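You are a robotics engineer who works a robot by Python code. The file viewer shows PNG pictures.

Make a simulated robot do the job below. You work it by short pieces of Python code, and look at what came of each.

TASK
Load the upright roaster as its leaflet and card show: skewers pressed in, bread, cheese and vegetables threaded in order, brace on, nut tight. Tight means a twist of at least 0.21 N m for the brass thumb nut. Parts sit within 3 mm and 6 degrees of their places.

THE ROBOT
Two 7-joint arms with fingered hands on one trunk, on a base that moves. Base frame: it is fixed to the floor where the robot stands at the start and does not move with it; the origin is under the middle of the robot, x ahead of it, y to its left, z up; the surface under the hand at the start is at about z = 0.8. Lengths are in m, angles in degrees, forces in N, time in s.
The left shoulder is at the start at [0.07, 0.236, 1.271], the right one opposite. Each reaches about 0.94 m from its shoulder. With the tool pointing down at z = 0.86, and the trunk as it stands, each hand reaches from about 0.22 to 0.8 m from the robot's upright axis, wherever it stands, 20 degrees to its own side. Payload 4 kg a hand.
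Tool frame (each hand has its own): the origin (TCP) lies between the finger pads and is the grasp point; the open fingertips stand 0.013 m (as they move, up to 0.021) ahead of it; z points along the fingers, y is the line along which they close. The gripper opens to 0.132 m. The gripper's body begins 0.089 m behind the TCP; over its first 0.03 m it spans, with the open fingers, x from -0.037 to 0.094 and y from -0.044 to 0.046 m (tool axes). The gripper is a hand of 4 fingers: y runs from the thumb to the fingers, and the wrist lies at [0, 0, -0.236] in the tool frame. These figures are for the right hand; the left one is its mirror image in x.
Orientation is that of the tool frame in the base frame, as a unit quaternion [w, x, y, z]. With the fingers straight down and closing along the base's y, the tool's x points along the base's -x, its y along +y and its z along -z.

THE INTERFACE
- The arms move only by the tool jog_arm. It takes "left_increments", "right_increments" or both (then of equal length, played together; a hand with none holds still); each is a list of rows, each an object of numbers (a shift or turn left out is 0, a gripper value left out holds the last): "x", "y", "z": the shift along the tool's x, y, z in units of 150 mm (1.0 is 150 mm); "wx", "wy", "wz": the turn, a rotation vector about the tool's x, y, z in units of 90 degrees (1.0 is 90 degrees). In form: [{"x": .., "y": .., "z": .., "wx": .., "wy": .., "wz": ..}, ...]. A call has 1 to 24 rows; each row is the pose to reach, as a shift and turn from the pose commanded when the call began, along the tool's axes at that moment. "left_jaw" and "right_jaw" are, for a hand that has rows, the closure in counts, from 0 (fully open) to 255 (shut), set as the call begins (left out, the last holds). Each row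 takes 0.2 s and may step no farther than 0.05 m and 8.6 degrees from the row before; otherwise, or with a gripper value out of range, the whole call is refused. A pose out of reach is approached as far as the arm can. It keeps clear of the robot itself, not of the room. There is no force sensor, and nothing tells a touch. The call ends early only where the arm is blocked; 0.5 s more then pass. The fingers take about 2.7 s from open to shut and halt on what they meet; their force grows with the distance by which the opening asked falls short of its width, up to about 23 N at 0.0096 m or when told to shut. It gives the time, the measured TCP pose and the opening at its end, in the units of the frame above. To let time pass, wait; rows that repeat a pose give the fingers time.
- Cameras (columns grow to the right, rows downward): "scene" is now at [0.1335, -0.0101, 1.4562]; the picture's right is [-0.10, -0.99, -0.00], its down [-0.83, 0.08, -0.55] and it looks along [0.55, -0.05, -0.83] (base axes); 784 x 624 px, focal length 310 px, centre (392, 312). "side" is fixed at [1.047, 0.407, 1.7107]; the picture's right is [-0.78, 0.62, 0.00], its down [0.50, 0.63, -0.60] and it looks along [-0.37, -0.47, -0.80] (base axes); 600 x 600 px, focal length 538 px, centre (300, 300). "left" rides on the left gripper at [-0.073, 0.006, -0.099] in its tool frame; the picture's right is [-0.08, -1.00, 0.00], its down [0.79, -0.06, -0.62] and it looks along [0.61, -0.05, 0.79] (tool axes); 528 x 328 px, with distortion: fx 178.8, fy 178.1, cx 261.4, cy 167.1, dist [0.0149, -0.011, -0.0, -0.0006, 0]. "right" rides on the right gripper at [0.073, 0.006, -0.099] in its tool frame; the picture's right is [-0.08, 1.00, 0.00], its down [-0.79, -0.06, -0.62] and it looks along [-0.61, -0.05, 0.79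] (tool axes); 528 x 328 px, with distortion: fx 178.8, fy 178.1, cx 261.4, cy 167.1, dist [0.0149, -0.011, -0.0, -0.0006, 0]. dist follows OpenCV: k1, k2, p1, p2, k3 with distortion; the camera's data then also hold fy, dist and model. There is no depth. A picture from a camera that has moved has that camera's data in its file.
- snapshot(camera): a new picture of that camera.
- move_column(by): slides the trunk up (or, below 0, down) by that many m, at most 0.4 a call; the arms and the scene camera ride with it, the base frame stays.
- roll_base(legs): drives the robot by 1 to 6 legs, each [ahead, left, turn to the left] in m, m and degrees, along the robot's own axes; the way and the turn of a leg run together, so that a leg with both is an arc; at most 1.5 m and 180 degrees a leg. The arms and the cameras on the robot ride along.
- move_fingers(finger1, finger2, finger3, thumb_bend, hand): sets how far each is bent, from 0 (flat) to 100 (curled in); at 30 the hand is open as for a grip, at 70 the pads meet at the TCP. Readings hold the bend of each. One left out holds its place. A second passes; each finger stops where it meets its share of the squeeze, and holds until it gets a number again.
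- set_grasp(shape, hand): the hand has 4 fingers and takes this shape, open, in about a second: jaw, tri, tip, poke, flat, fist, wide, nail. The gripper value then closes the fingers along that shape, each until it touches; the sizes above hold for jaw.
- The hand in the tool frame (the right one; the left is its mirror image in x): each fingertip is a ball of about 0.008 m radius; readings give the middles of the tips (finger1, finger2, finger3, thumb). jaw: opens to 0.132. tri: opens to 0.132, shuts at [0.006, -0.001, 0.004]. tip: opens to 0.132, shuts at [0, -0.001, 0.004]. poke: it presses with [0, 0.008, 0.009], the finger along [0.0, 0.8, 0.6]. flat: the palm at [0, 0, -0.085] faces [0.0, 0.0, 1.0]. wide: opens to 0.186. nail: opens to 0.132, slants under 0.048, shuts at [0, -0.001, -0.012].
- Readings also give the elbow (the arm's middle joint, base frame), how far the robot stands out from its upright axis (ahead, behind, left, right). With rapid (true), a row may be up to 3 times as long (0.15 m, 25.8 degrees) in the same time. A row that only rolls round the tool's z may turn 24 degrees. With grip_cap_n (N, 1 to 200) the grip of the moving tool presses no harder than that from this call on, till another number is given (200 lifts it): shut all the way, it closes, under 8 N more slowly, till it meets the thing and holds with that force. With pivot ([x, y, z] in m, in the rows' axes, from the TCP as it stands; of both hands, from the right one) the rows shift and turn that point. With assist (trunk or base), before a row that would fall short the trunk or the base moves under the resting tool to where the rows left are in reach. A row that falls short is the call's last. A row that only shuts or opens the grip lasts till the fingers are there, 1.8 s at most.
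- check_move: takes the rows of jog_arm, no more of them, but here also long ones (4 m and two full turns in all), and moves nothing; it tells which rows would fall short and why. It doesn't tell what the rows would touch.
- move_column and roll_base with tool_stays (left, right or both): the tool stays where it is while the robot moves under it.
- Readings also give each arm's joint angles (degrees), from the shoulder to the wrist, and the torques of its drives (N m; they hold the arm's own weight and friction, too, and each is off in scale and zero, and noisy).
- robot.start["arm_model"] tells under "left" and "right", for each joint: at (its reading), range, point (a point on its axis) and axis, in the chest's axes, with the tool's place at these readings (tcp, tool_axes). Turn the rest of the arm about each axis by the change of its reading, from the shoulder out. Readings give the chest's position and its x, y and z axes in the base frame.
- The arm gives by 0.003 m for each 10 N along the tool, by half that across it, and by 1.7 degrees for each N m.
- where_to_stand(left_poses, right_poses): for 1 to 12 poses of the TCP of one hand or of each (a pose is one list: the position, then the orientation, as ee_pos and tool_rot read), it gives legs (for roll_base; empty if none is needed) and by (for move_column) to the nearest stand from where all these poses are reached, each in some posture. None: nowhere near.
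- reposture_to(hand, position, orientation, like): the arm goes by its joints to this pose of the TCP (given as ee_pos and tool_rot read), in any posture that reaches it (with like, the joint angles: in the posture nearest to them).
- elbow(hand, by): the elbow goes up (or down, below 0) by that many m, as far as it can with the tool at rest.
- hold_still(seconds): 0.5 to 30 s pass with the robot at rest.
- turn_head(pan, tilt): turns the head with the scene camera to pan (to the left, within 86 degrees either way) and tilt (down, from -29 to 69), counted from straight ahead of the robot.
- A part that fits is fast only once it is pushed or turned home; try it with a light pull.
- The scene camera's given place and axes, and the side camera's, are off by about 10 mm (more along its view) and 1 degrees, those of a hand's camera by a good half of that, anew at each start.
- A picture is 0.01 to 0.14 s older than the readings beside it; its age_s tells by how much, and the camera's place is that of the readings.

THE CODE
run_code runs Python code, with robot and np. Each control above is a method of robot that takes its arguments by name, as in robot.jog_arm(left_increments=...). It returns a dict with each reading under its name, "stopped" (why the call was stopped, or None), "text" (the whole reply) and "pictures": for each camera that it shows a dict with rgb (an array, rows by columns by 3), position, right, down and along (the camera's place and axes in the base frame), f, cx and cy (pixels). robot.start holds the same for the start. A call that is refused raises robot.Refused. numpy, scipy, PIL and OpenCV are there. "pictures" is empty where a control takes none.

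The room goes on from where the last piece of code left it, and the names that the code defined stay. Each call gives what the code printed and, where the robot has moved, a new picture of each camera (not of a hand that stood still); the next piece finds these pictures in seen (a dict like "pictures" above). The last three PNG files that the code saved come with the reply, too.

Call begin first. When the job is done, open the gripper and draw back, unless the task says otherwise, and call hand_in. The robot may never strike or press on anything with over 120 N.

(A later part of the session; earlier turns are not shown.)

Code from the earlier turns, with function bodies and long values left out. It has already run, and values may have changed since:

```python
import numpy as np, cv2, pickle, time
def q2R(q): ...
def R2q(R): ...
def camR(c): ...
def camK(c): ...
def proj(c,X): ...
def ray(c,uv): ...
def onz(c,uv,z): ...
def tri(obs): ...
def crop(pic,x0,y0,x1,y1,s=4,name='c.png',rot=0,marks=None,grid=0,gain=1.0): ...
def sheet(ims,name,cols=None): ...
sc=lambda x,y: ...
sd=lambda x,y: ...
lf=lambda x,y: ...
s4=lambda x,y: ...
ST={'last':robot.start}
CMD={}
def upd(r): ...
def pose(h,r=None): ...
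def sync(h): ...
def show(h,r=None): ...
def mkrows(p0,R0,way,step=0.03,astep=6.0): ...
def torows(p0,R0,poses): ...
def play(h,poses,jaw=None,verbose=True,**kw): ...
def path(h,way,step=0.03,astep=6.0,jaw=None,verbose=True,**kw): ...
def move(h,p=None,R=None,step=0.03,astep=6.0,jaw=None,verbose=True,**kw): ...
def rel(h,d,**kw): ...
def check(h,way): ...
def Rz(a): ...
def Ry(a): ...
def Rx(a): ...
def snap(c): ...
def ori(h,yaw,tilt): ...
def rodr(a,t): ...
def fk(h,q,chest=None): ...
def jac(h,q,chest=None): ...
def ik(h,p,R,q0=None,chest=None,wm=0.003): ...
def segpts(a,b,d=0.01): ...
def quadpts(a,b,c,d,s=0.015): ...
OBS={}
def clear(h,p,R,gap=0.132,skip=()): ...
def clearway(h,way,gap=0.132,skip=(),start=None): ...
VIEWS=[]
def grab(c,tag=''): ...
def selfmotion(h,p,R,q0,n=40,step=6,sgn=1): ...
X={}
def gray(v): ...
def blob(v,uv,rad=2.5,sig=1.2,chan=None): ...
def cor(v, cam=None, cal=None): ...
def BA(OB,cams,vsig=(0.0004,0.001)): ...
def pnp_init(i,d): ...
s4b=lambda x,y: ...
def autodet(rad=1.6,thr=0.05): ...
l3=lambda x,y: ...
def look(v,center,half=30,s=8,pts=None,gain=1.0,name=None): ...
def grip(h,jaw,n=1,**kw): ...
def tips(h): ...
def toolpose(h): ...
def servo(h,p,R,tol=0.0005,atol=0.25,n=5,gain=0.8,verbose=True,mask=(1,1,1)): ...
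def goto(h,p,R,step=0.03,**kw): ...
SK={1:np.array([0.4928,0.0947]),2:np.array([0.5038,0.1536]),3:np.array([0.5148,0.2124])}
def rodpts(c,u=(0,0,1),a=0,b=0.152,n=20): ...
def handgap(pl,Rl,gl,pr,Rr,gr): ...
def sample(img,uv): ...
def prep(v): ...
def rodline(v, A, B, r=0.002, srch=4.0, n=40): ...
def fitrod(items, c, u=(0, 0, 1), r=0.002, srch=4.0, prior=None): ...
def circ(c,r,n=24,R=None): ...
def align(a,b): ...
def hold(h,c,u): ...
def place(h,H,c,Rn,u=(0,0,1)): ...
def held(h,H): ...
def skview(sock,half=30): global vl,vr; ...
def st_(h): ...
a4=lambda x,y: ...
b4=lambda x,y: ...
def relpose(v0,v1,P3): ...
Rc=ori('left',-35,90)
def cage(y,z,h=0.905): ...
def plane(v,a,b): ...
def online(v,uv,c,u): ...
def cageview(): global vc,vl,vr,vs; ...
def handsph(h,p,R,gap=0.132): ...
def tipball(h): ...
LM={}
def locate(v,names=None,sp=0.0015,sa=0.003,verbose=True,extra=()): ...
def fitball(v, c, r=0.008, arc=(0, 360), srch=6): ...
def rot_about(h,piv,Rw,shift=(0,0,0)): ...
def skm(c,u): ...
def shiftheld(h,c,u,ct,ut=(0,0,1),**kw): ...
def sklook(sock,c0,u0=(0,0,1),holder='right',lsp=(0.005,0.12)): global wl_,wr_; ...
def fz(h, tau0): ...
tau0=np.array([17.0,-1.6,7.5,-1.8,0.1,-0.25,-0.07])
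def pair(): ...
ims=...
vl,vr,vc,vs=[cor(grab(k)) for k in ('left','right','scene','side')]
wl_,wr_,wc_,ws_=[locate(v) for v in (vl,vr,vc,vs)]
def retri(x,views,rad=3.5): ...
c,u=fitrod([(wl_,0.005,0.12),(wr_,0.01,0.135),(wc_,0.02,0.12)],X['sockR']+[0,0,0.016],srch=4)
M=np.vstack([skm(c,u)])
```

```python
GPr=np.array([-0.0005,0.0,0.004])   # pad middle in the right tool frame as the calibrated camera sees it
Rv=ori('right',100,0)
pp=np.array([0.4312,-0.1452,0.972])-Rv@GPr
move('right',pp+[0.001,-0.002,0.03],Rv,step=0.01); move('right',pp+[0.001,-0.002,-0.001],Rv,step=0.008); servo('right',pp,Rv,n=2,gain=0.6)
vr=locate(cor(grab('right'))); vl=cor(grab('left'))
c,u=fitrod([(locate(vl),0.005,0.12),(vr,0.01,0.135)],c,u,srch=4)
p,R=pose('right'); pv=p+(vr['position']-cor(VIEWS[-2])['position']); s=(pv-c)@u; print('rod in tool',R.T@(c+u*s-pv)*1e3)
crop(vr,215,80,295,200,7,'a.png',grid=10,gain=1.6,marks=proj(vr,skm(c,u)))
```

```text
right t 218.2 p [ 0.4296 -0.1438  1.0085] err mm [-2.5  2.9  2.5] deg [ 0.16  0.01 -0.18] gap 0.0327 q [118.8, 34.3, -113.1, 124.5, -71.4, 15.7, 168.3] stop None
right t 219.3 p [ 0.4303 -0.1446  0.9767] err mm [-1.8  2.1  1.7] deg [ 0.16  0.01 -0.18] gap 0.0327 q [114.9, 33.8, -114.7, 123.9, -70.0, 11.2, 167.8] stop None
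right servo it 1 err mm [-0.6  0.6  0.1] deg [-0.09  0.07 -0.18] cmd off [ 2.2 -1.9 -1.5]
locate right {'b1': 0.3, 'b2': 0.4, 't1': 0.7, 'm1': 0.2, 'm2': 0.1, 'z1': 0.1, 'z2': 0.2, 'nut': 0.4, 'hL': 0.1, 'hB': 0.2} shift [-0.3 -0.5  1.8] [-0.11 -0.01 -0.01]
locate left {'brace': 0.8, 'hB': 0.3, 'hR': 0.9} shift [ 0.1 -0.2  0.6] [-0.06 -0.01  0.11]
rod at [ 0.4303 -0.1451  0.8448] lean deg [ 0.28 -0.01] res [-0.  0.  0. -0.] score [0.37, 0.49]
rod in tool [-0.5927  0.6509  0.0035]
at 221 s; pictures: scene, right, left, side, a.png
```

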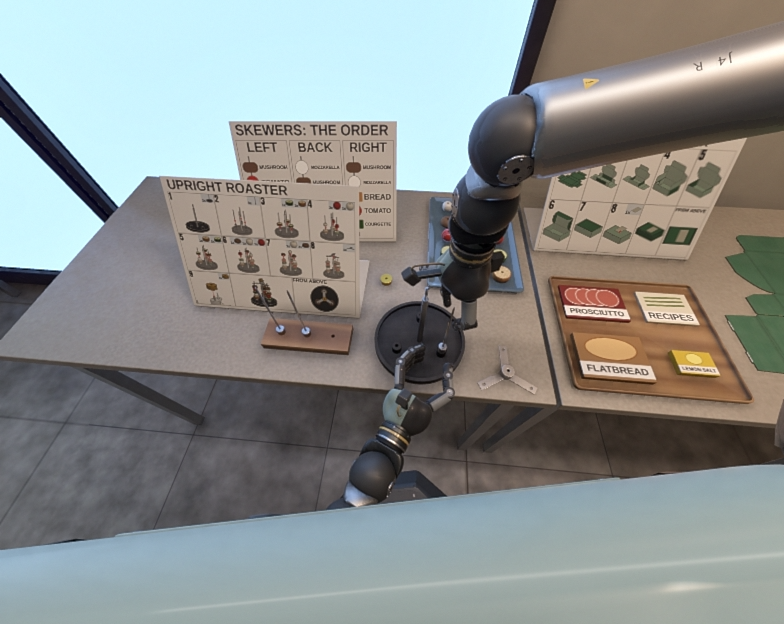

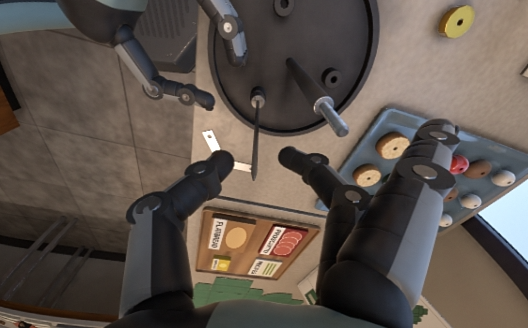

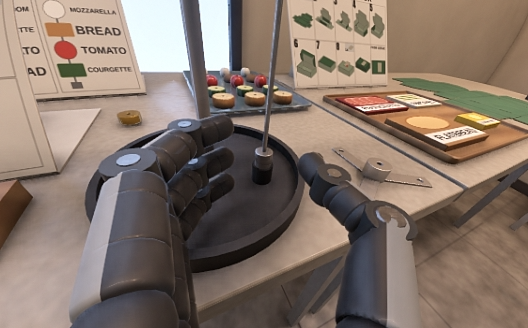

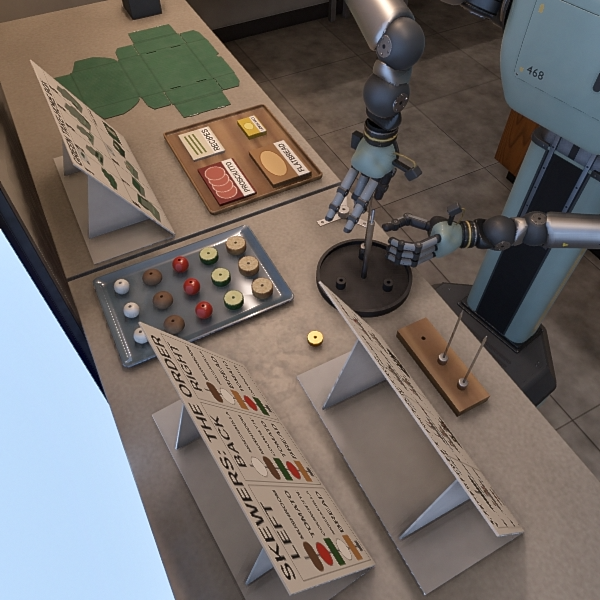

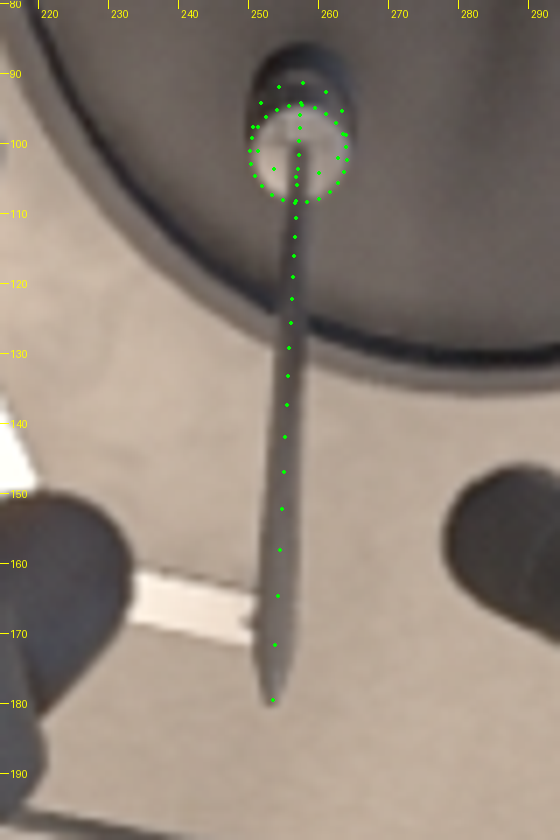

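```python
grip('right',228); grip('right',255,grip_cap_n=2); upd(robot.hold_still(seconds=1.0)); tips('right')
tau0=np.array(ST['last']['right_joint torques']); ims=pair()
for d in [0.003,0.004]:
    rel('right',[0,0,d],step=0.0015); print(fz('right',tau0)); ims+=pair()
sheet(ims,'a.png',6)
```

```text
right gap 0.0037 bend [5.0, 70.0, 4.0, 68.0] tips [[23.8, 98.0, -7.8], [-0.1, 7.5, 4.9], [-23.8, 98.6, -8.7], [-0.3, -12.2, 2.1]]
right t 225.3 p [ 0.4322 -0.1436  0.9789] err mm [-1.1  3.1  1.4] deg [-0.13  0.02 -0.06] gap 0.0038 q [115.0, 33.6, -114.5, 123.5, -70.3, 11.6, 167.8] stop None
[-1.5 -1.   0.4]
right t 226.4 p [ 0.4317 -0.1441  0.9832] err mm [-1.6  2.6  1.7] deg [-0.13  0.02 -0.06] gap 0.0035 q [116.1, 33.7, -115.0, 124.0, -69.9, 12.2, 168.1] stop None
[ 0.1 -0.   0.6]
at 226 s; pictures: scene, right, side, a.png
```

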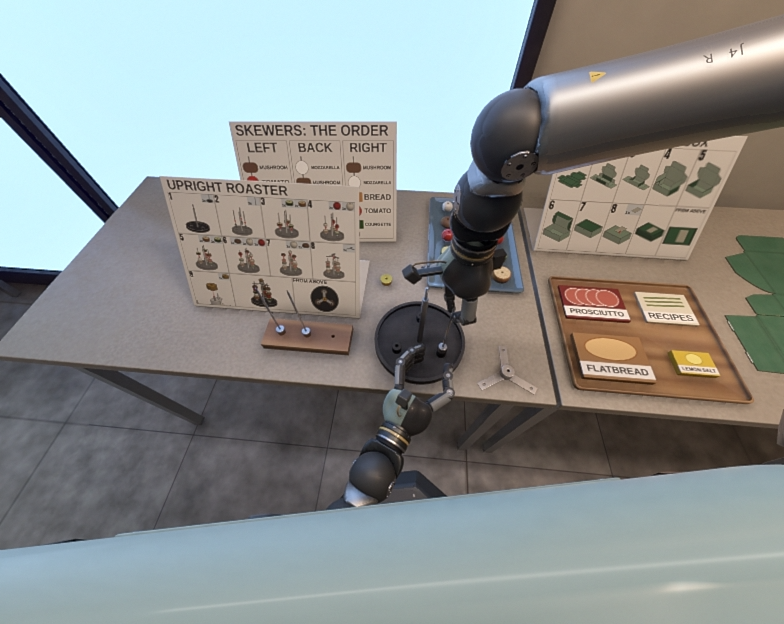

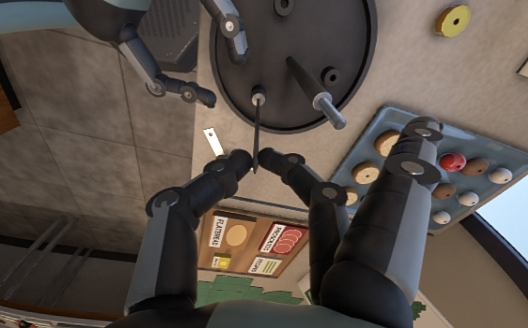

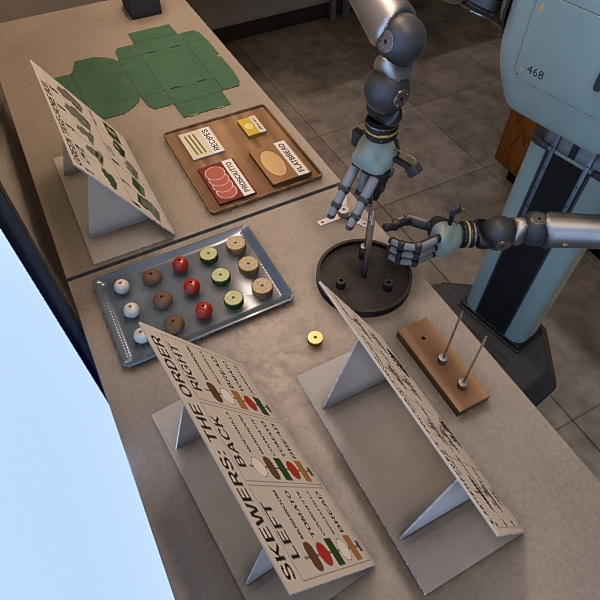

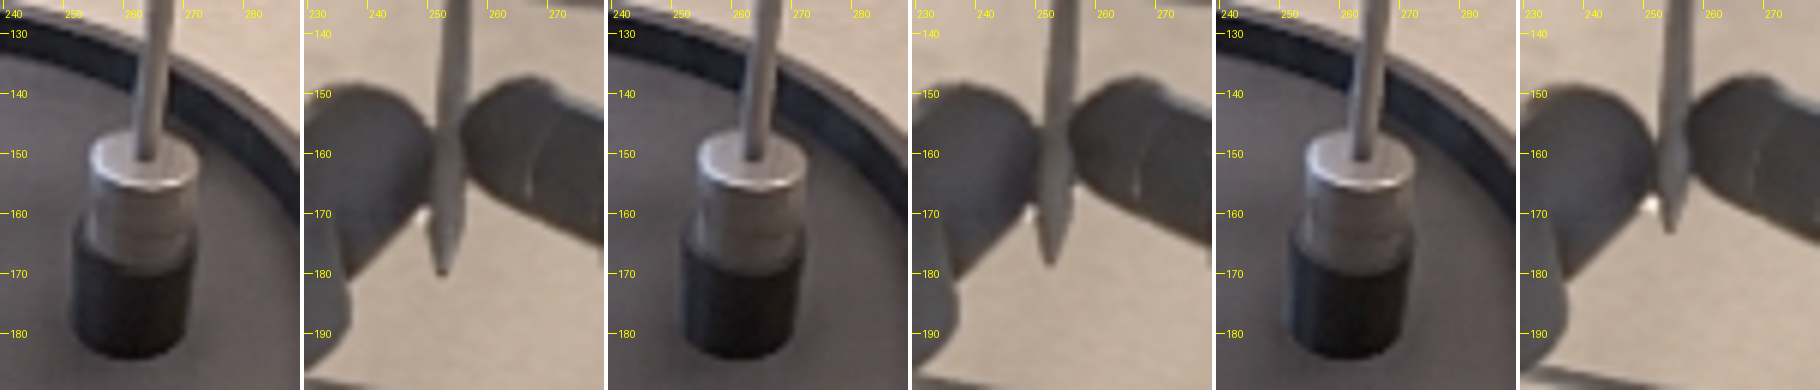

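```python
grip('right',228,grip_cap_n=6); rel('right',[0,0,-0.009],step=0.003)
grip('right',255,grip_cap_n=6); upd(robot.hold_still(seconds=1.0)); tips('right')
tau0=np.array(ST['last']['right_joint torques']); ims=pair()
for d in [0.003,0.003,0.003]:
    rel('right',[0,0,d],step=0.0015); print(fz('right',tau0)); ims+=pair()
sheet(ims,'a.png',4)
```

```text
right t 228.3 p [ 0.4303 -0.1444  0.973 ] err mm [-3.   2.3  0.5] deg [-0.13  0.02 -0.06] gap 0.0128 q [114.8, 33.3, -115.4, 123.7, -69.4, 11.0, 168.0] stop None
right gap 0.0 bend [15.0, 70.0, 15.0, 70.0] tips [[23.3, 88.8, -1.1], [0.4, 7.7, 4.7], [-23.0, 88.6, -1.4], [0.1, -8.7, 3.8]]
right t 231.2 p [ 0.4308 -0.1448  0.9748] err mm [-2.5  1.9 -0.7] deg [-0.13  0.02 -0.06] gap 0.0 q [115.0, 33.6, -115.3, 123.8, -69.6, 11.2, 168.0] stop None
[ 0.3  1.6 -4.5]
right t 231.9 p [ 0.4316 -0.1447  0.9772] err mm [-1.7  2.  -1.3] deg [-0.13  0.02 -0.06] gap 0.0 q [115.3, 33.5, -115.1, 123.7, -69.8, 11.6, 167.9] stop None
[-0.6 -0.  -4.6]
right t 232.7 p [ 0.4321 -0.1463  0.9809] err mm [-1.2  0.4 -0.6] deg [-0.13  0.02 -0.06] gap 0.0 q [115.7, 33.8, -114.9, 123.8, -70.1, 12.0, 167.8] stop None
[-1.4 -1.4 -3.1]
at 233 s; pictures: scene, right, left, side, a.png
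```

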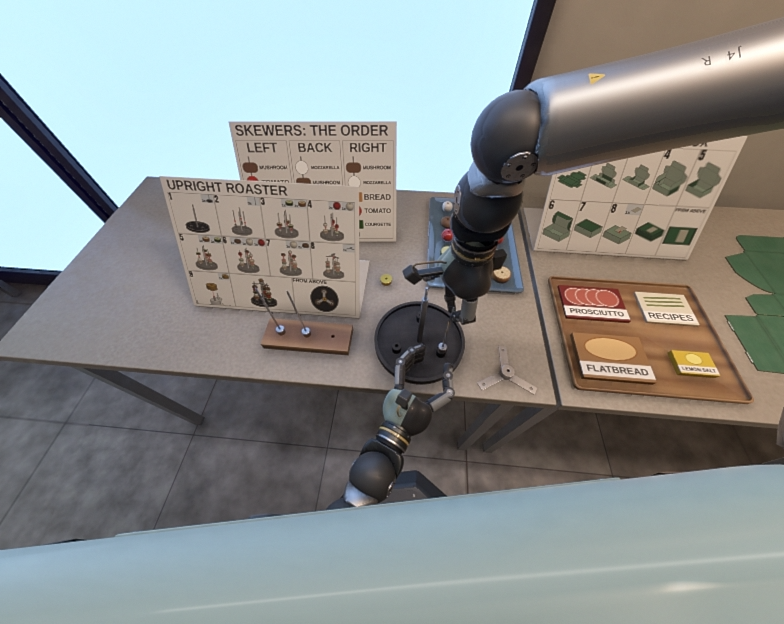

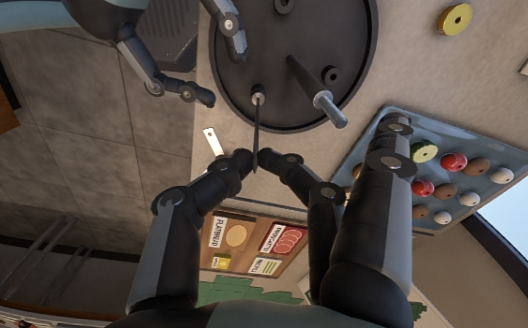

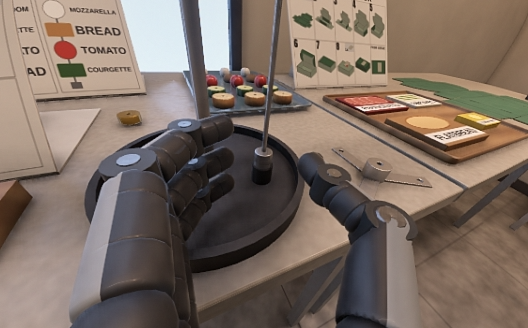

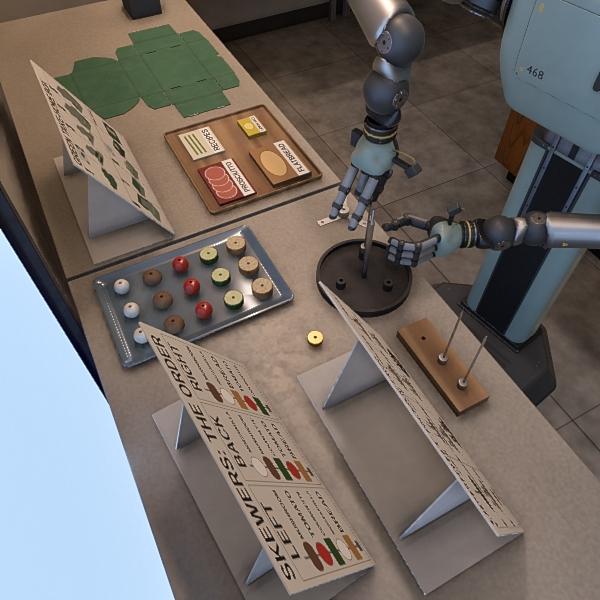

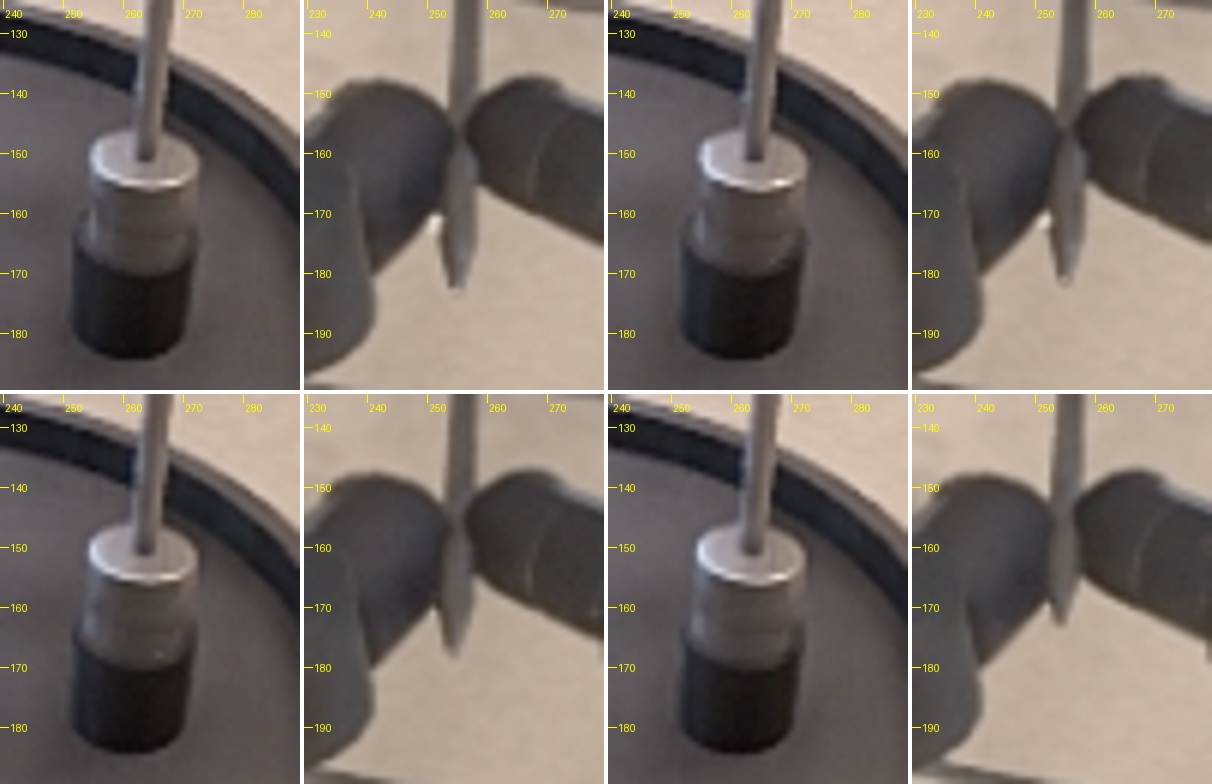

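```python
grip('right',190,grip_cap_n=6); rel('right',[0,0,0.075],step=0.015)
OBS['skR']=(segpts([0.4305,-0.145,.8],[0.4305,-0.145,.996]),0.003)
Rl=ori('left',-10,98)
wl=[([0.375,-0.07,0.90],Rc),([0.39,0.06,0.92],ori('left',-20,92)),([0.435,0.166,0.925],Rl)]
print(clearway('left',wl,0.043)); print(check('left',wl))
Rv=ori('right',140,0)
pp=np.array([*SK[2],0.988-0.028])-Rv@GPr
wr=[([0.47,0.0,1.07],ori('right',130,0)),(pp+[0,0,0.08],Rv)]
print(clearway('right',wr+[(pp,Rv)],0.034)); print(check('right',wr+[(pp,Rv),(pp+[0,0,.06],Rv),([0.451,-0.0475,1.02],ori('right',150,0)),([0.451,-0.0475,0.96],ori('right',150,0))]))
print(handgap(*wl[-1],0.043,pp,Rv,0.034))
```

```text
right t 235.9 p [ 0.4309 -0.1451  1.0579] err mm [-2.4  1.6  1.4] deg [-0.13  0.02 -0.06] gap 0.0319 q [126.8, 33.9, -113.4, 123.8, -71.8, 24.0, 167.8] stop None
{'rim': 0.021, 'table': 0.041, 'skR': 0.049, 'post': 0.052}
every row is in reach
left fingertips at the last pose, as now bent (base frame): [[0.441, 0.197, 0.949], [0.444, 0.196, 0.926], [0.447, 0.196, 0.903], [0.432, 0.136, 0.926]]
{'sk2': 0.013, 'sk3': 0.016, 'post': 0.032, 'skR': 0.048}
every row is in reach
right fingertips at the last pose, as now bent (base frame): [[0.479, 0.051, 0.97], [0.462, -0.024, 0.955], [0.52, 0.031, 0.973], [0.437, -0.069, 0.957]]
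0.044
at 236 s; pictures: scene, right, left, side
```

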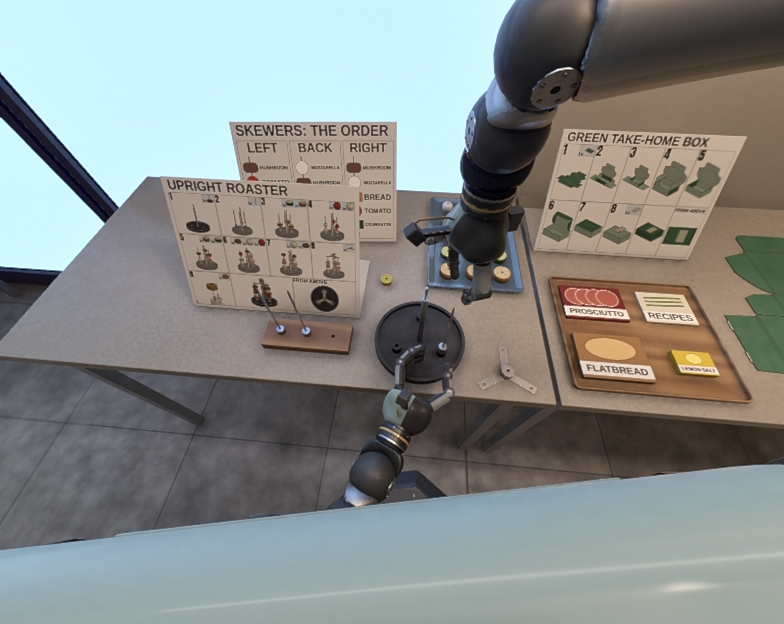

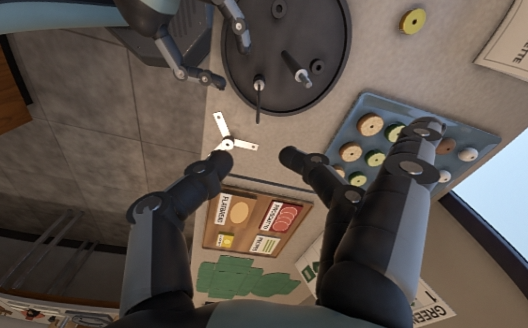

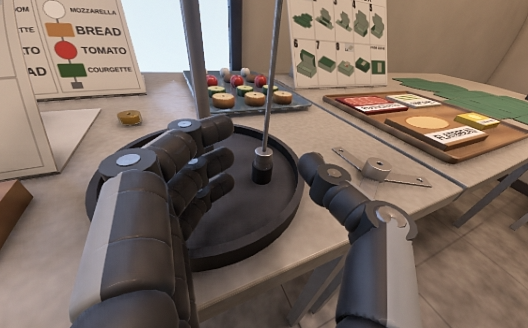

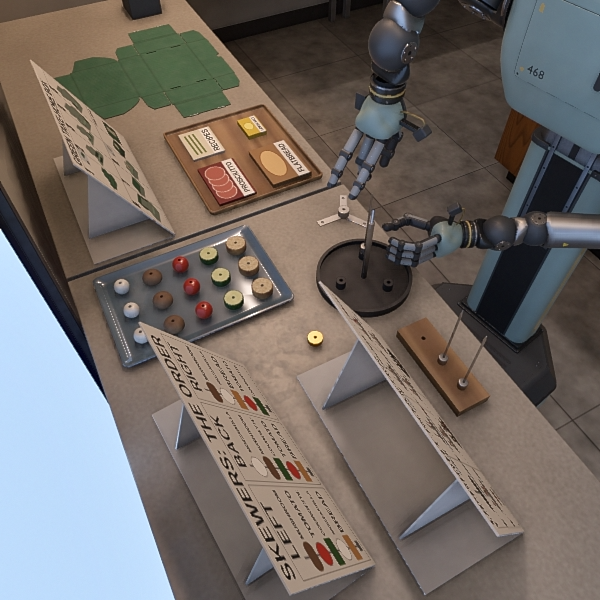

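```python
Rv=ori('right',135,0); pp=np.array([*SK[2],0.988-0.026])-Rv@GPr
path('left',wl,step=0.025)
path('right',[([0.47,0.0,1.075],ori('right',125,0)),(pp+[0,0,0.07],Rv)],step=0.03); servo('right',pp+[0,0,0.07],Rv,n=1)
move('right',CMD['right'][0]-[0,0,0.07],None,step=0.012); servo('right',pp,Rv,n=1)
def padfit(wr_,wl_,show_=True):
    tb=tipball('right'); out=[]; ims=[]
    for b,arc,r in [(tb[1],(100,290),0.008),(tb[3],(-130,40),0.008)]:
        a=fitball(wr_,b,r,arc=arc); l=fitball(wl_,b,r,arc=(20,160),srch=6); out.append(tri([(wr_,a[0]),(wl_,l[0])])); print(out[-1],round(a[2],2),round(l[2],2))
        ims+=[crop(wr_,a[0][0]-25,a[0][1]-25,a[0][0]+25,a[0][1]+25,7,None,marks=a[1],gain=1.5),crop(wl_,l[0][0]-25,l[0][1]-25,l[0][0]+25,l[0][1]+25,7,None,marks=l[1],gain=1.5)]
    sheet(ims,'b.png',4); return (out[0][0]+out[1][0])/2
wl_,wr_,wc_,ws_=[locate(cor(grab(k))) for k in ('left','right','scene','side')]
c,u=fitrod([(wl_,0.005,0.14),(wr_,0.01,0.138),(ws_,0.01,0.06)],[*SK[2],0.838],srch=4)
mid=padfit(wr_,wl_); p,R=pose('right'); s=(mid-c)@u; print('rod - pad middle, tool mm',R.T@(c+u*s-mid)*1e3,s)
sheet([look(wl_,c+u*.1,70,5,skm(c,u),gain=1.3),look(wr_,c+u*.07,58,6,skm(c,u),gain=1.5)],'a.png')
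```

```text
left t 239.7 p [0.4353 0.1675 0.9262] err mm [0.3 1.5 1.2] deg [ 0.1  -0.07  0.33] gap 0.0431 q [-33.8, 28.8, -30.5, 122.1, 32.7, 15.8, 99.0] stop None
right t 243.3 p [0.5035 0.1563 1.0377] err mm [0.1 2.3 1.7] deg [-0.11  0.04 -0.03] gap 0.0319 q [119.9, -18.4, -116.3, 70.0, -65.0, 38.6, 135.4] stop None
right servo it 0 err mm [-0.6  0.2 -0.5] deg [-0.11  0.04 -0.03] cmd off [-0.  -1.9 -1.4]
right t 246.0 p [0.5002 0.1531 0.9633] err mm [-3.2  1.  -1.3] deg [-0.19  0.08 -0.05] gap 0.0319 q [112.3, -18.6, -119.5, 71.6, -60.8, 31.2, 137.9] stop None
right servo it 0 err mm [-0.1 -1.1  0.3] deg [ 0.19  0.17 -0.18] cmd off [ 2.6 -1.2  0.8]
locate: no landmarks
locate right {'b1': 0.1, 'b2': 0.2, 'c1': 0.2, 'brace': 0.3, 'hL': 0.3} shift [ 0.9 -1.9  2. ] [-0.19 -0.    0.08]
locate scene {'b1': 0.1, 'b2': 0.2, 'b3': 0.1, 'c1': 0.1, 'c2': 0.1, 'c3': 0.2, 't1': 0.2, 'm1': 0.2, 'm2': 0.2, 'm3': 0.2, 'z1': 0.1, 'nut': 0.0, 'brace': 0.3, 'hL': 0.2, 'hR': 0.2} shift [-0.2 -0.2  0.2] [ 0.03 -0.   -0.02]
locate side {'b1': 0.0, 'b2': 0.2, 'b3': 0.1, 'c1': 0.1, 'c2': 0.0, 'c3': 0.0, 't1': 0.1, 't2': 0.1, 't3': 0.0, 'm1': 0.1, 'm2': 0.1, 'm3': 0.1, 'z1': 0.1, 'z2': 0.0, 'z3': 0.1, 'nut': 0.0, 'brace': 0.2, 'hL': 0.3, 'hB': 0.3, 'hR': 0.2} shift [0.2 0.1 0.1] [0.01 0.02 0.02]
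rod at [0.5035 0.1553 0.838 ] lean deg [ 0.26 -0.38] res [ 0.6  0.5 -0.5 -0.3 -0.2 10.9] score [0.51, 0.39, 0.24]
(array([0.5121, 0.1719, 0.9641]), [[-1.4, 1.4], [-1.5, 0.4]]) 0.39 0.64
(array([0.4867, 0.1342, 0.9623]), [[-0.2, 0.2], [-0.2, 0.1]]) 0.64 0.55
rod - pad middle, tool mm [-2.2742  4.2383  0.0033] 0.12520444035832956
at 247 s; pictures: scene, right, left, side, b.png, a.png
```

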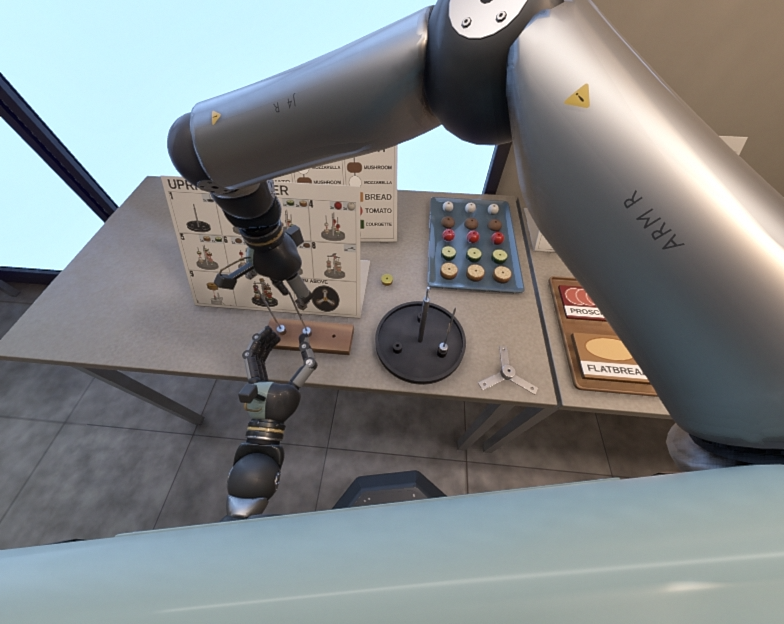

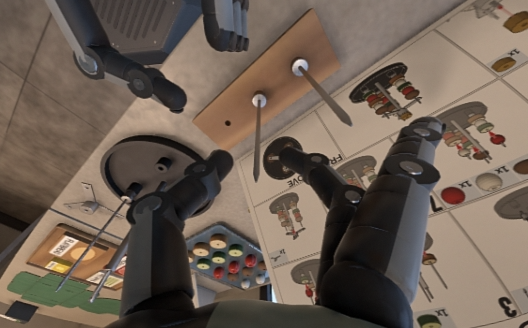

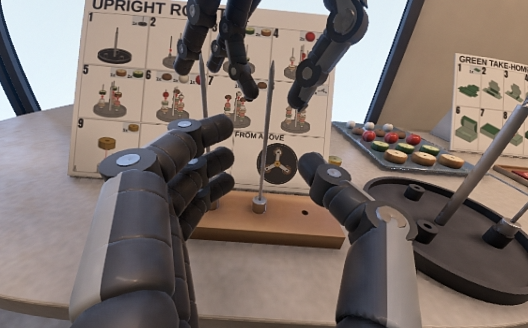

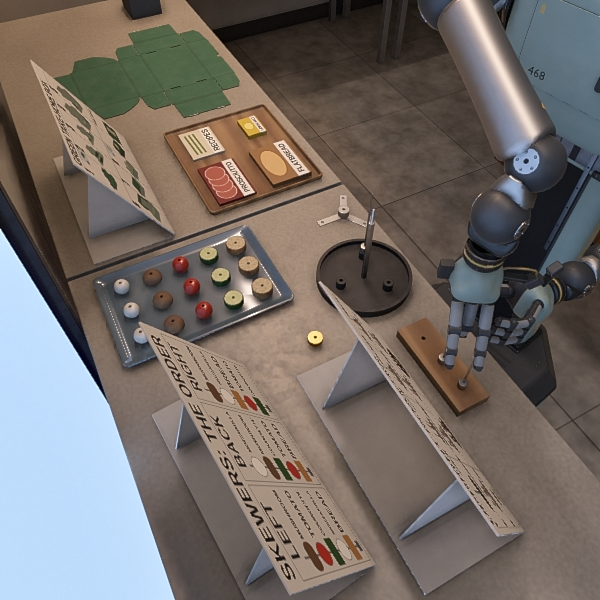

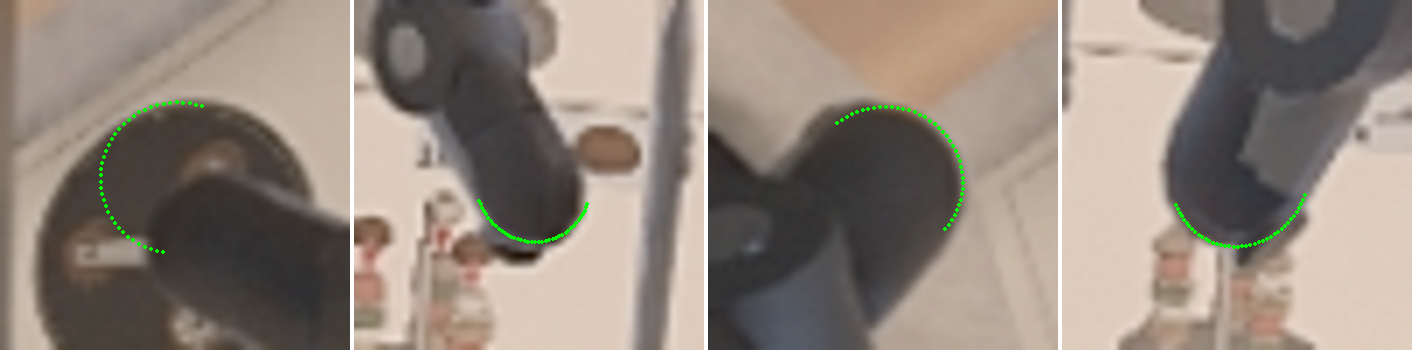

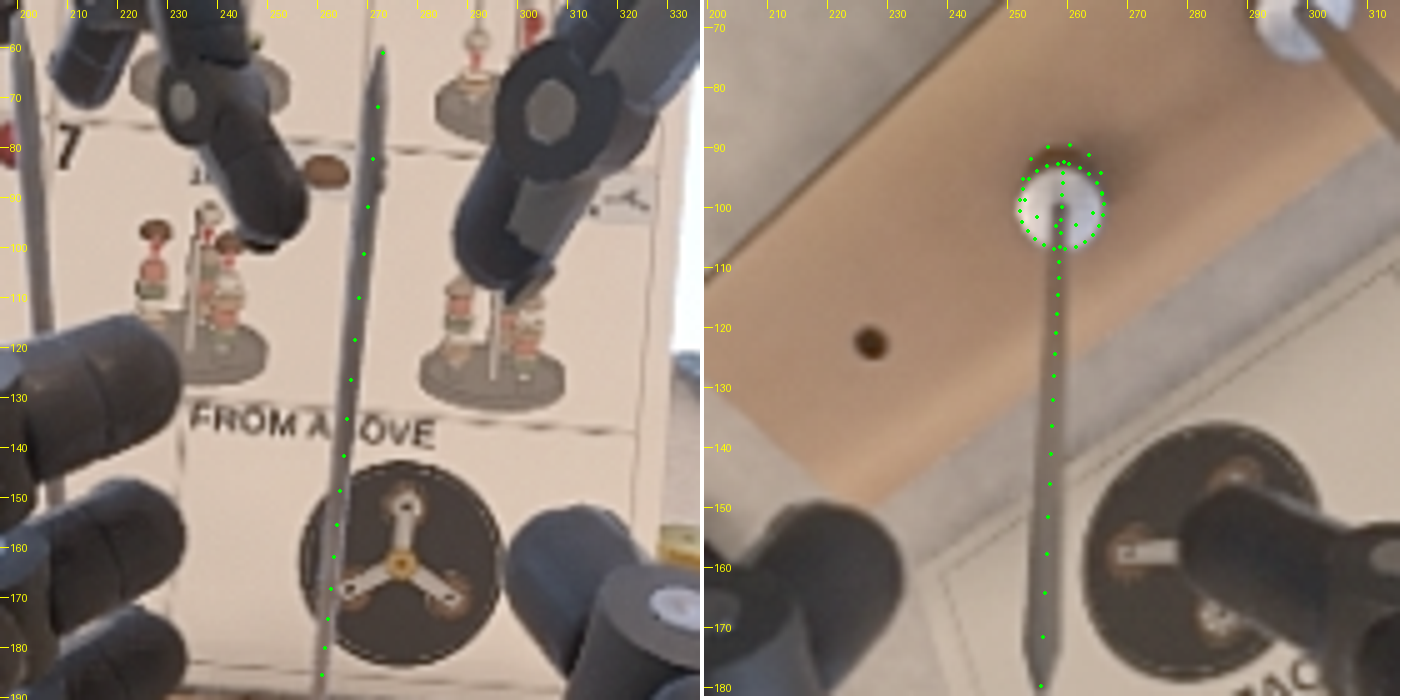

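```python
def padmid(wr_,wl_):
    tb=tipball('right'); out=[]
    for b,px in [(tb[1],(289.3,156.4)),(tb[3],(221.5,160.6))]:
        l=fitball(wl_,b,0.008,arc=(20,160),srch=6); out.append(tri([(wr_,px),(wl_,l[0])])); print(out[-1],round(l[2],2))
    m=(out[0][0]+out[1][0])/2; print('mid in cam',camR(wr_).T@(m-wr_['position'])*1e3); return m
c,u=fitrod([(wl_,0.005,0.14),(wr_,0.01,0.138)],c,u,srch=3)
mid=padmid(wr_,wl_); s=(mid-c)@u; print('rod - pad middle, tool mm',R.T@(c+u*s-mid)*1e3,s)
print('tip',online(wl_,(272.7,59.5),c,u),online(wr_,(255.5,182),c,u))
```

```text
rod at [0.5028 0.1557 0.838 ] lean deg [ 0.33 -0.39] res [ 0. -0. -0.  0.] score [0.5, 0.39]
(array([0.522 , 0.1698, 0.9633]), [[-0.5, 0.5], [-0.5, 0.2]]) 0.64
(array([0.4865, 0.1341, 0.9625]), [[-0.0, 0.0], [-0.0, 0.0]]) 0.55
mid in cam [ -4.9573  -6.1986 133.0695]
rod - pad middle, tool mm [ 2.4387  1.5301 -0.0114] 0.12488946208277758
tip 0.1511513343900457 0.15255682787006733
at 247 s; pictures: none, as the robot has not moved
```

```python
rel('right',R@np.array([0.0015,0.0012,0]))
def pickmeas(c,u):
    global wl_,wr_
    wl_,wr_=[locate(cor(grab(k)),verbose=False) for k in ('left','right')]
    c,u=fitrod([(wl_,0.005,0.14),(wr_,0.01,0.138)],c,u,srch=4)
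    mid=padmid(wr_,wl_); p,R=pose('right'); s=(mid-c)@u; d=R.T@(c+u*s-mid); print('rod - pad middle, tool mm',d*1e3,s)
    sheet([look(wl_,c+u*.125,40,8,skm(c,u),gain=1.3),look(wr_,c+u*.125,40,8,skm(c,u),gain=1.5)],'a.png'); return c,u,d
c,u,d=pickmeas(c,u)
```

```text
right t 247.3 p [0.5048 0.157  0.9664] err mm [-1.   2.3 -0.4] deg [ 0.02  0.24 -0.22] gap 0.0319 q [112.4, -18.8, -119.4, 70.7, -60.8, 31.6, 137.4] stop None
rod at [0.5038 0.1556 0.838 ] lean deg [ 0.56 -0.53] res [-0. -0.  0.  0.] score [0.52, 0.4]
(array([0.5229, 0.1727, 0.9614]), [[-0.3, 0.3], [-0.3, 0.1]]) 0.62
(array([0.4865, 0.1369, 0.9621]), [[-0.7, 0.6], [-0.8, 0.4]]) 0.54
mid in cam [ -4.9808  -6.0851 133.5472]
rod - pad middle, tool mm [-0.4696 -0.0476  0.0042] 0.1237513759227054
at 247 s; pictures: scene, right, side, a.png
```

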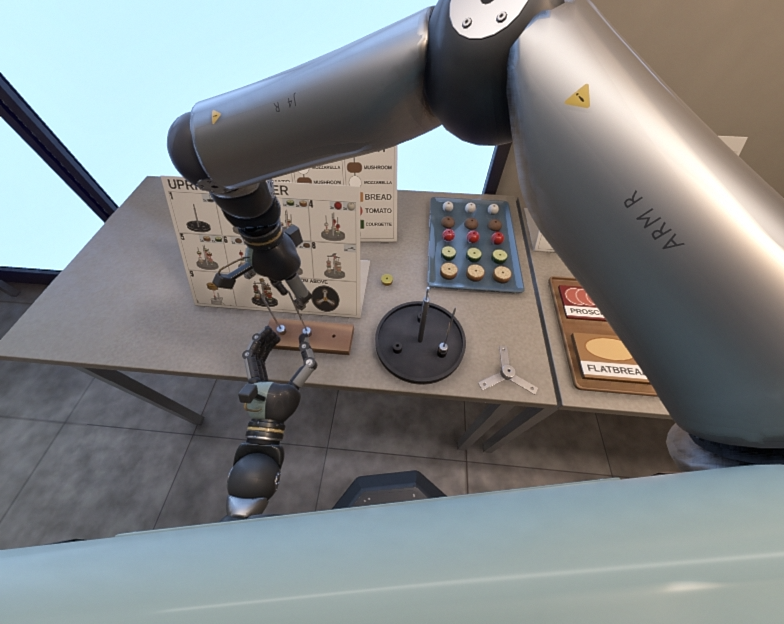

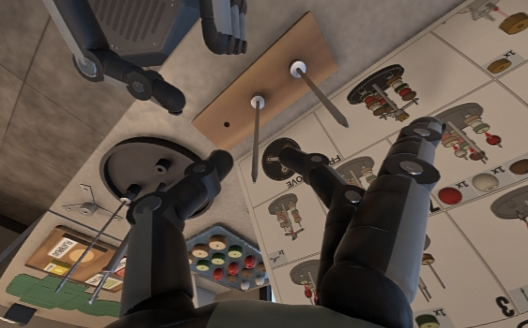

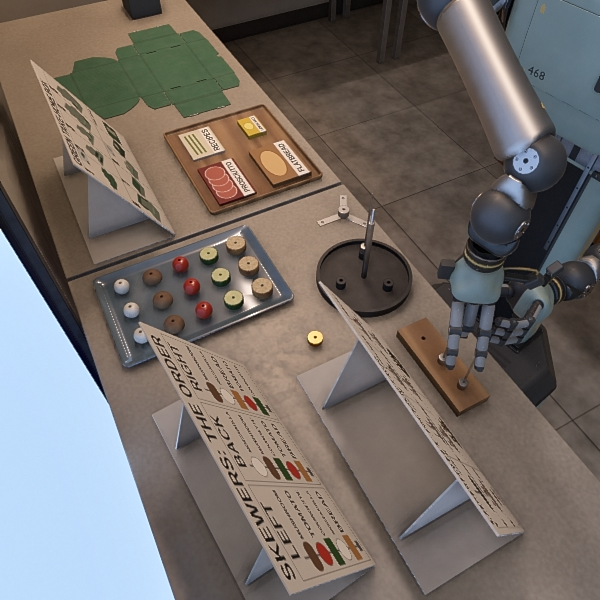

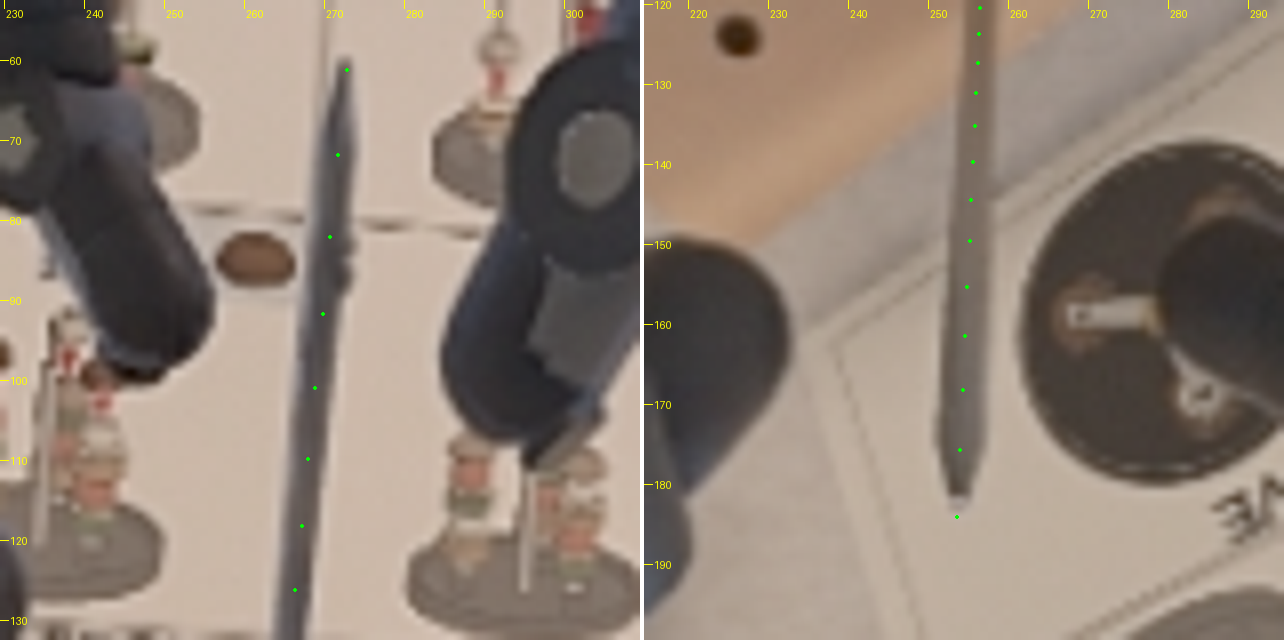

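```python
def pinchtest():
    grip('right',228,grip_cap_n=6); grip('right',255,grip_cap_n=6); upd(robot.hold_still(seconds=0.8)); tips('right')
    ims=[]
    def pr(): return [crop(grab('left'),245,50,295,225,3,None,gain=1.4,grid=10),crop(grab('right'),230,85,280,195,5,None,gain=1.6,grid=10)]
    ims+=pr(); rel('right',[0,0,0.008],step=0.002); ims+=pr(); upd(robot.hold_still(seconds=4)); tips('right'); ims+=pr()
    sheet(ims,'a.png',6)
pinchtest()
```

```text
right gap 0.0018 bend [20.0, 71.0, 24.0, 69.0] tips [[23.2, 83.0, 1.9], [-0.1, 6.7, 5.0], [-23.5, 80.1, 3.5], [0.4, -11.3, 3.1]]
right t 252.2 p [0.5044 0.1549 0.9748] err mm [-1.4  0.2 -0. ] deg [ 0.09  0.09 -0.22] gap 0.0018 q [113.3, -18.5, -118.9, 70.7, -61.4, 32.3, 137.1] stop None
right gap 0.0018 bend [27.0, 71.0, 27.0, 69.0] tips [[22.8, 78.0, 3.9], [-0.1, 6.7, 5.0], [-22.5, 78.7, 4.3], [0.4, -11.3, 3.1]]
at 256 s; pictures: scene, right, side, a.png
```

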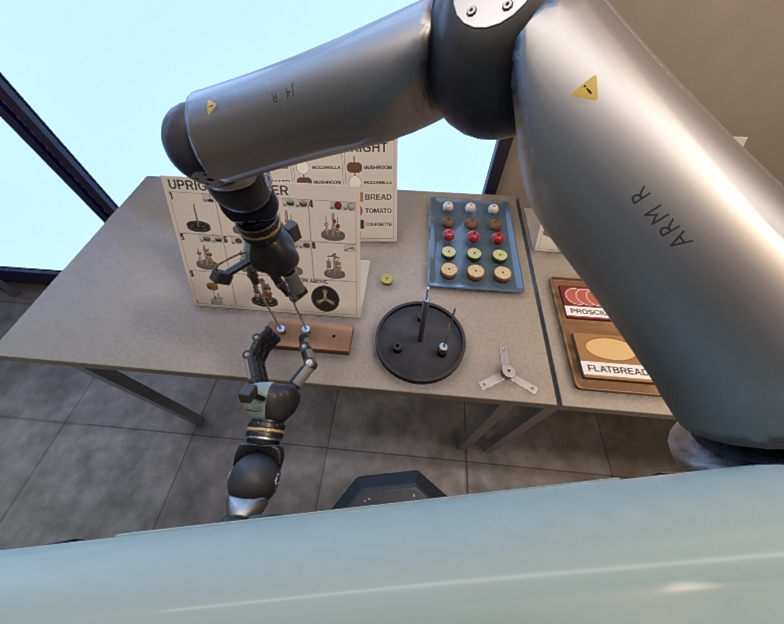

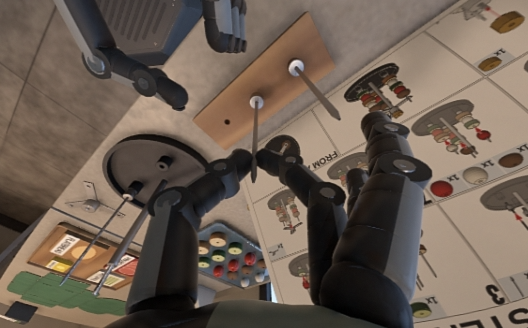

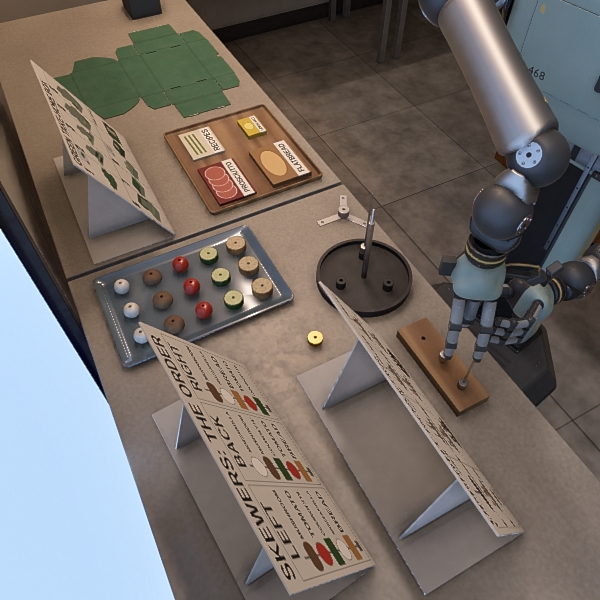

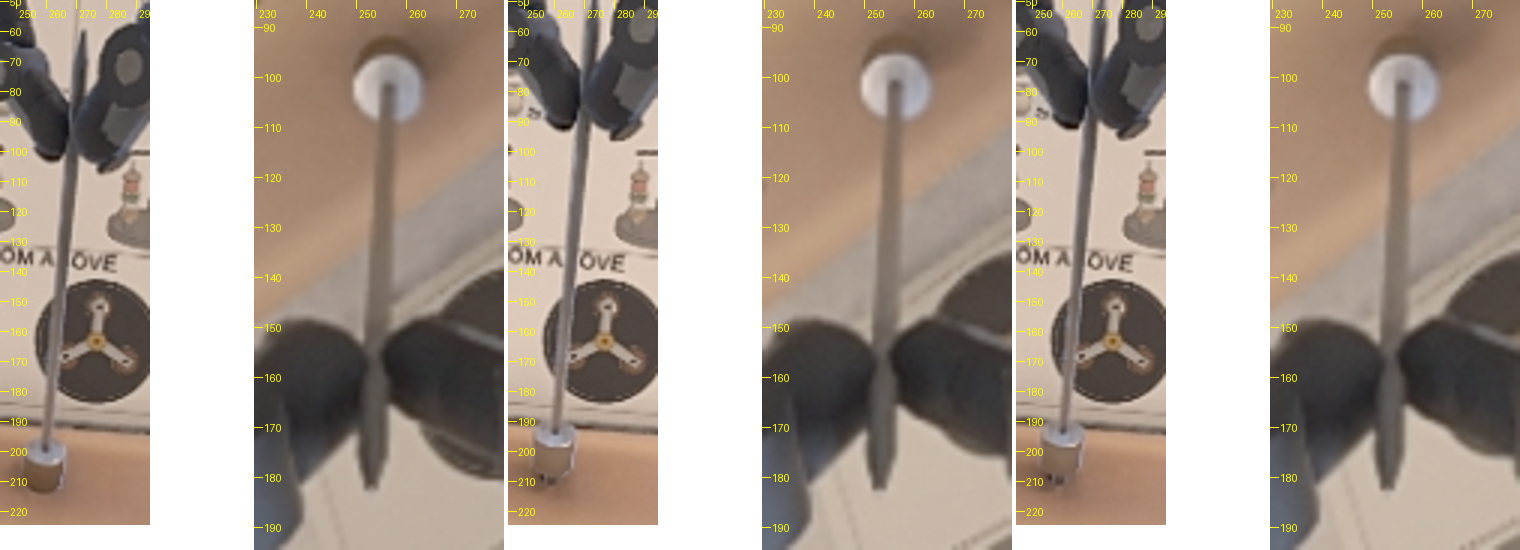

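```python
rel('right',[0,0,0.04],step=0.008)
del OBS['sk2']
off=CMD['right'][0]-(c+[0,0,0.048])
Rv=ori('right',150,0); tgt=np.array([0.4503,-0.047,0.829+0.033+0.015])
wr=[(tgt+off+[0.02,0.06,0.008],ori('right',145,0)),(tgt+Rz(15)@off,Rv)]
Rl=ori('left',-15,90); pl=np.array([0.4503,-0.047,0.868])-Rl[:,2]*0.06
wl=[([0.39,0.07,0.90],ori('left',-15,92)),(pl,Rl)]
print(clearway('right',wr,0),clearway('left',wl,0.043)); t=check('right',wr)+check('left',wl); assert t.count('every row')==2,t
path('right',wr,step=0.015,astep=3); tips('right')
path('left',wl,step=0.025)
vl,vr,vc,vs=[cor(grab(k)) for k in ('left','right','scene','side')]
wl_,wr_,wc_,ws_=[locate(v) for v in (vl,vr,vc,vs)]
for k in ['sockL','sockB']: print(k,retri(X[k],[wl_,wr_,wc_,ws_]))
cc=tgt; M=np.vstack([skm(cc,np.array([0,0,1.])),circ(X['sockL'],.01)])
sheet([look(wl_,cc-[0,0,.02],40,9,M,gain=1.4),look(wr_,cc,30,12,M,gain=1.5)],'a.png')
```

```text
right t 257.6 p [0.5065 0.1558 1.0153] err mm [0.7 1.1 0.5] deg [ 0.09  0.09 -0.22] gap 0.0017 q [117.1, -17.9, -116.6, 70.3, -64.2, 35.7, 135.6] stop None
{'post': 0.03, 'sk3': 0.037, 'skR': 0.062, 'leaf': 0.096} {'rim': 0.022, 'table': 0.033, 'sk3': 0.067, 'post': 0.074}
right t 261.5 p [ 0.4516 -0.045   1.0069] err mm [-0.8  2.4  1.1] deg [ 0.11 -0.03  0.09] gap 0.0014 q [124.0, 14.6, -119.9, 113.8, -58.4, 22.0, 126.5] stop None
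right gap 0.0014 bend [27.0, 71.0, 27.0, 69.0] tips [[22.8, 78.0, 3.9], [-0.1, 6.7, 5.0], [-22.5, 78.7, 4.3], [0.4, -11.3, 3.1]]
left t 264.5 p [ 0.392  -0.0281  0.8685] err mm [-0.3  3.4  0.5] deg [-0.02 -0.16 -0.11] gap 0.0431 q [-29.5, 9.5, -48.5, 109.7, 31.8, 14.7, 80.1] stop None
locate left {'hL': 0.1} shift [-1.2 -1.3  1.5] [-0.1   0.01 -0.07]
locate right {'b1': 0.1, 'b2': 0.1, 'b3': 0.1, 'c1': 0.1, 'c2': 0.2, 'c3': 0.2, 'nut': 0.1, 'brace': 0.2, 'hL': 0.3, 'hB': 0.4, 'hR': 0.5} shift [ 2.  -1.6  0.4] [-0.08 -0.05 -0.  ]
locate scene {'b1': 0.0, 'b2': 0.3, 'b3': 0.2, 'c1': 0.1, 'c2': 0.1, 'c3': 0.1, 't1': 0.3, 't2': 0.2, 'm1': 0.2, 'm2': 0.1, 'brace': 0.3, 'hL': 0.2, 'hB': 0.0, 'hR': 0.4} shift [-0.2 -0.2  0.2] [ 0.02 -0.   -0.  ]
locate side {'b1': 0.0, 'b2': 0.2, 'b3': 0.1, 'c1': 0.1, 'c2': 0.0, 'c3': 0.0, 't1': 0.1, 't2': 0.1, 't3': 0.0, 'm1': 0.2, 'm2': 0.1, 'm3': 0.1, 'z1': 0.1, 'z2': 0.0, 'z3': 0.1, 'nut': 0.0, 'brace': 0.2, 'hL': 0.3, 'hB': 0.4, 'hR': 0.2} shift [0.2 0.1 0. ] [0.   0.03 0.03]
sockL [('left', [-0.5, -2.6]), ('right', [-1.0, 0.9]), ('scene', [0.0, 0.6]), ('side', [-0.5, 0.4])]
sockB [('left', [-0.2, -2.9]), ('right', [-2.0, -2.5]), ('side', [-0.8, -0.1])]
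at 265 s; pictures: scene, right, left, side, a.png
```

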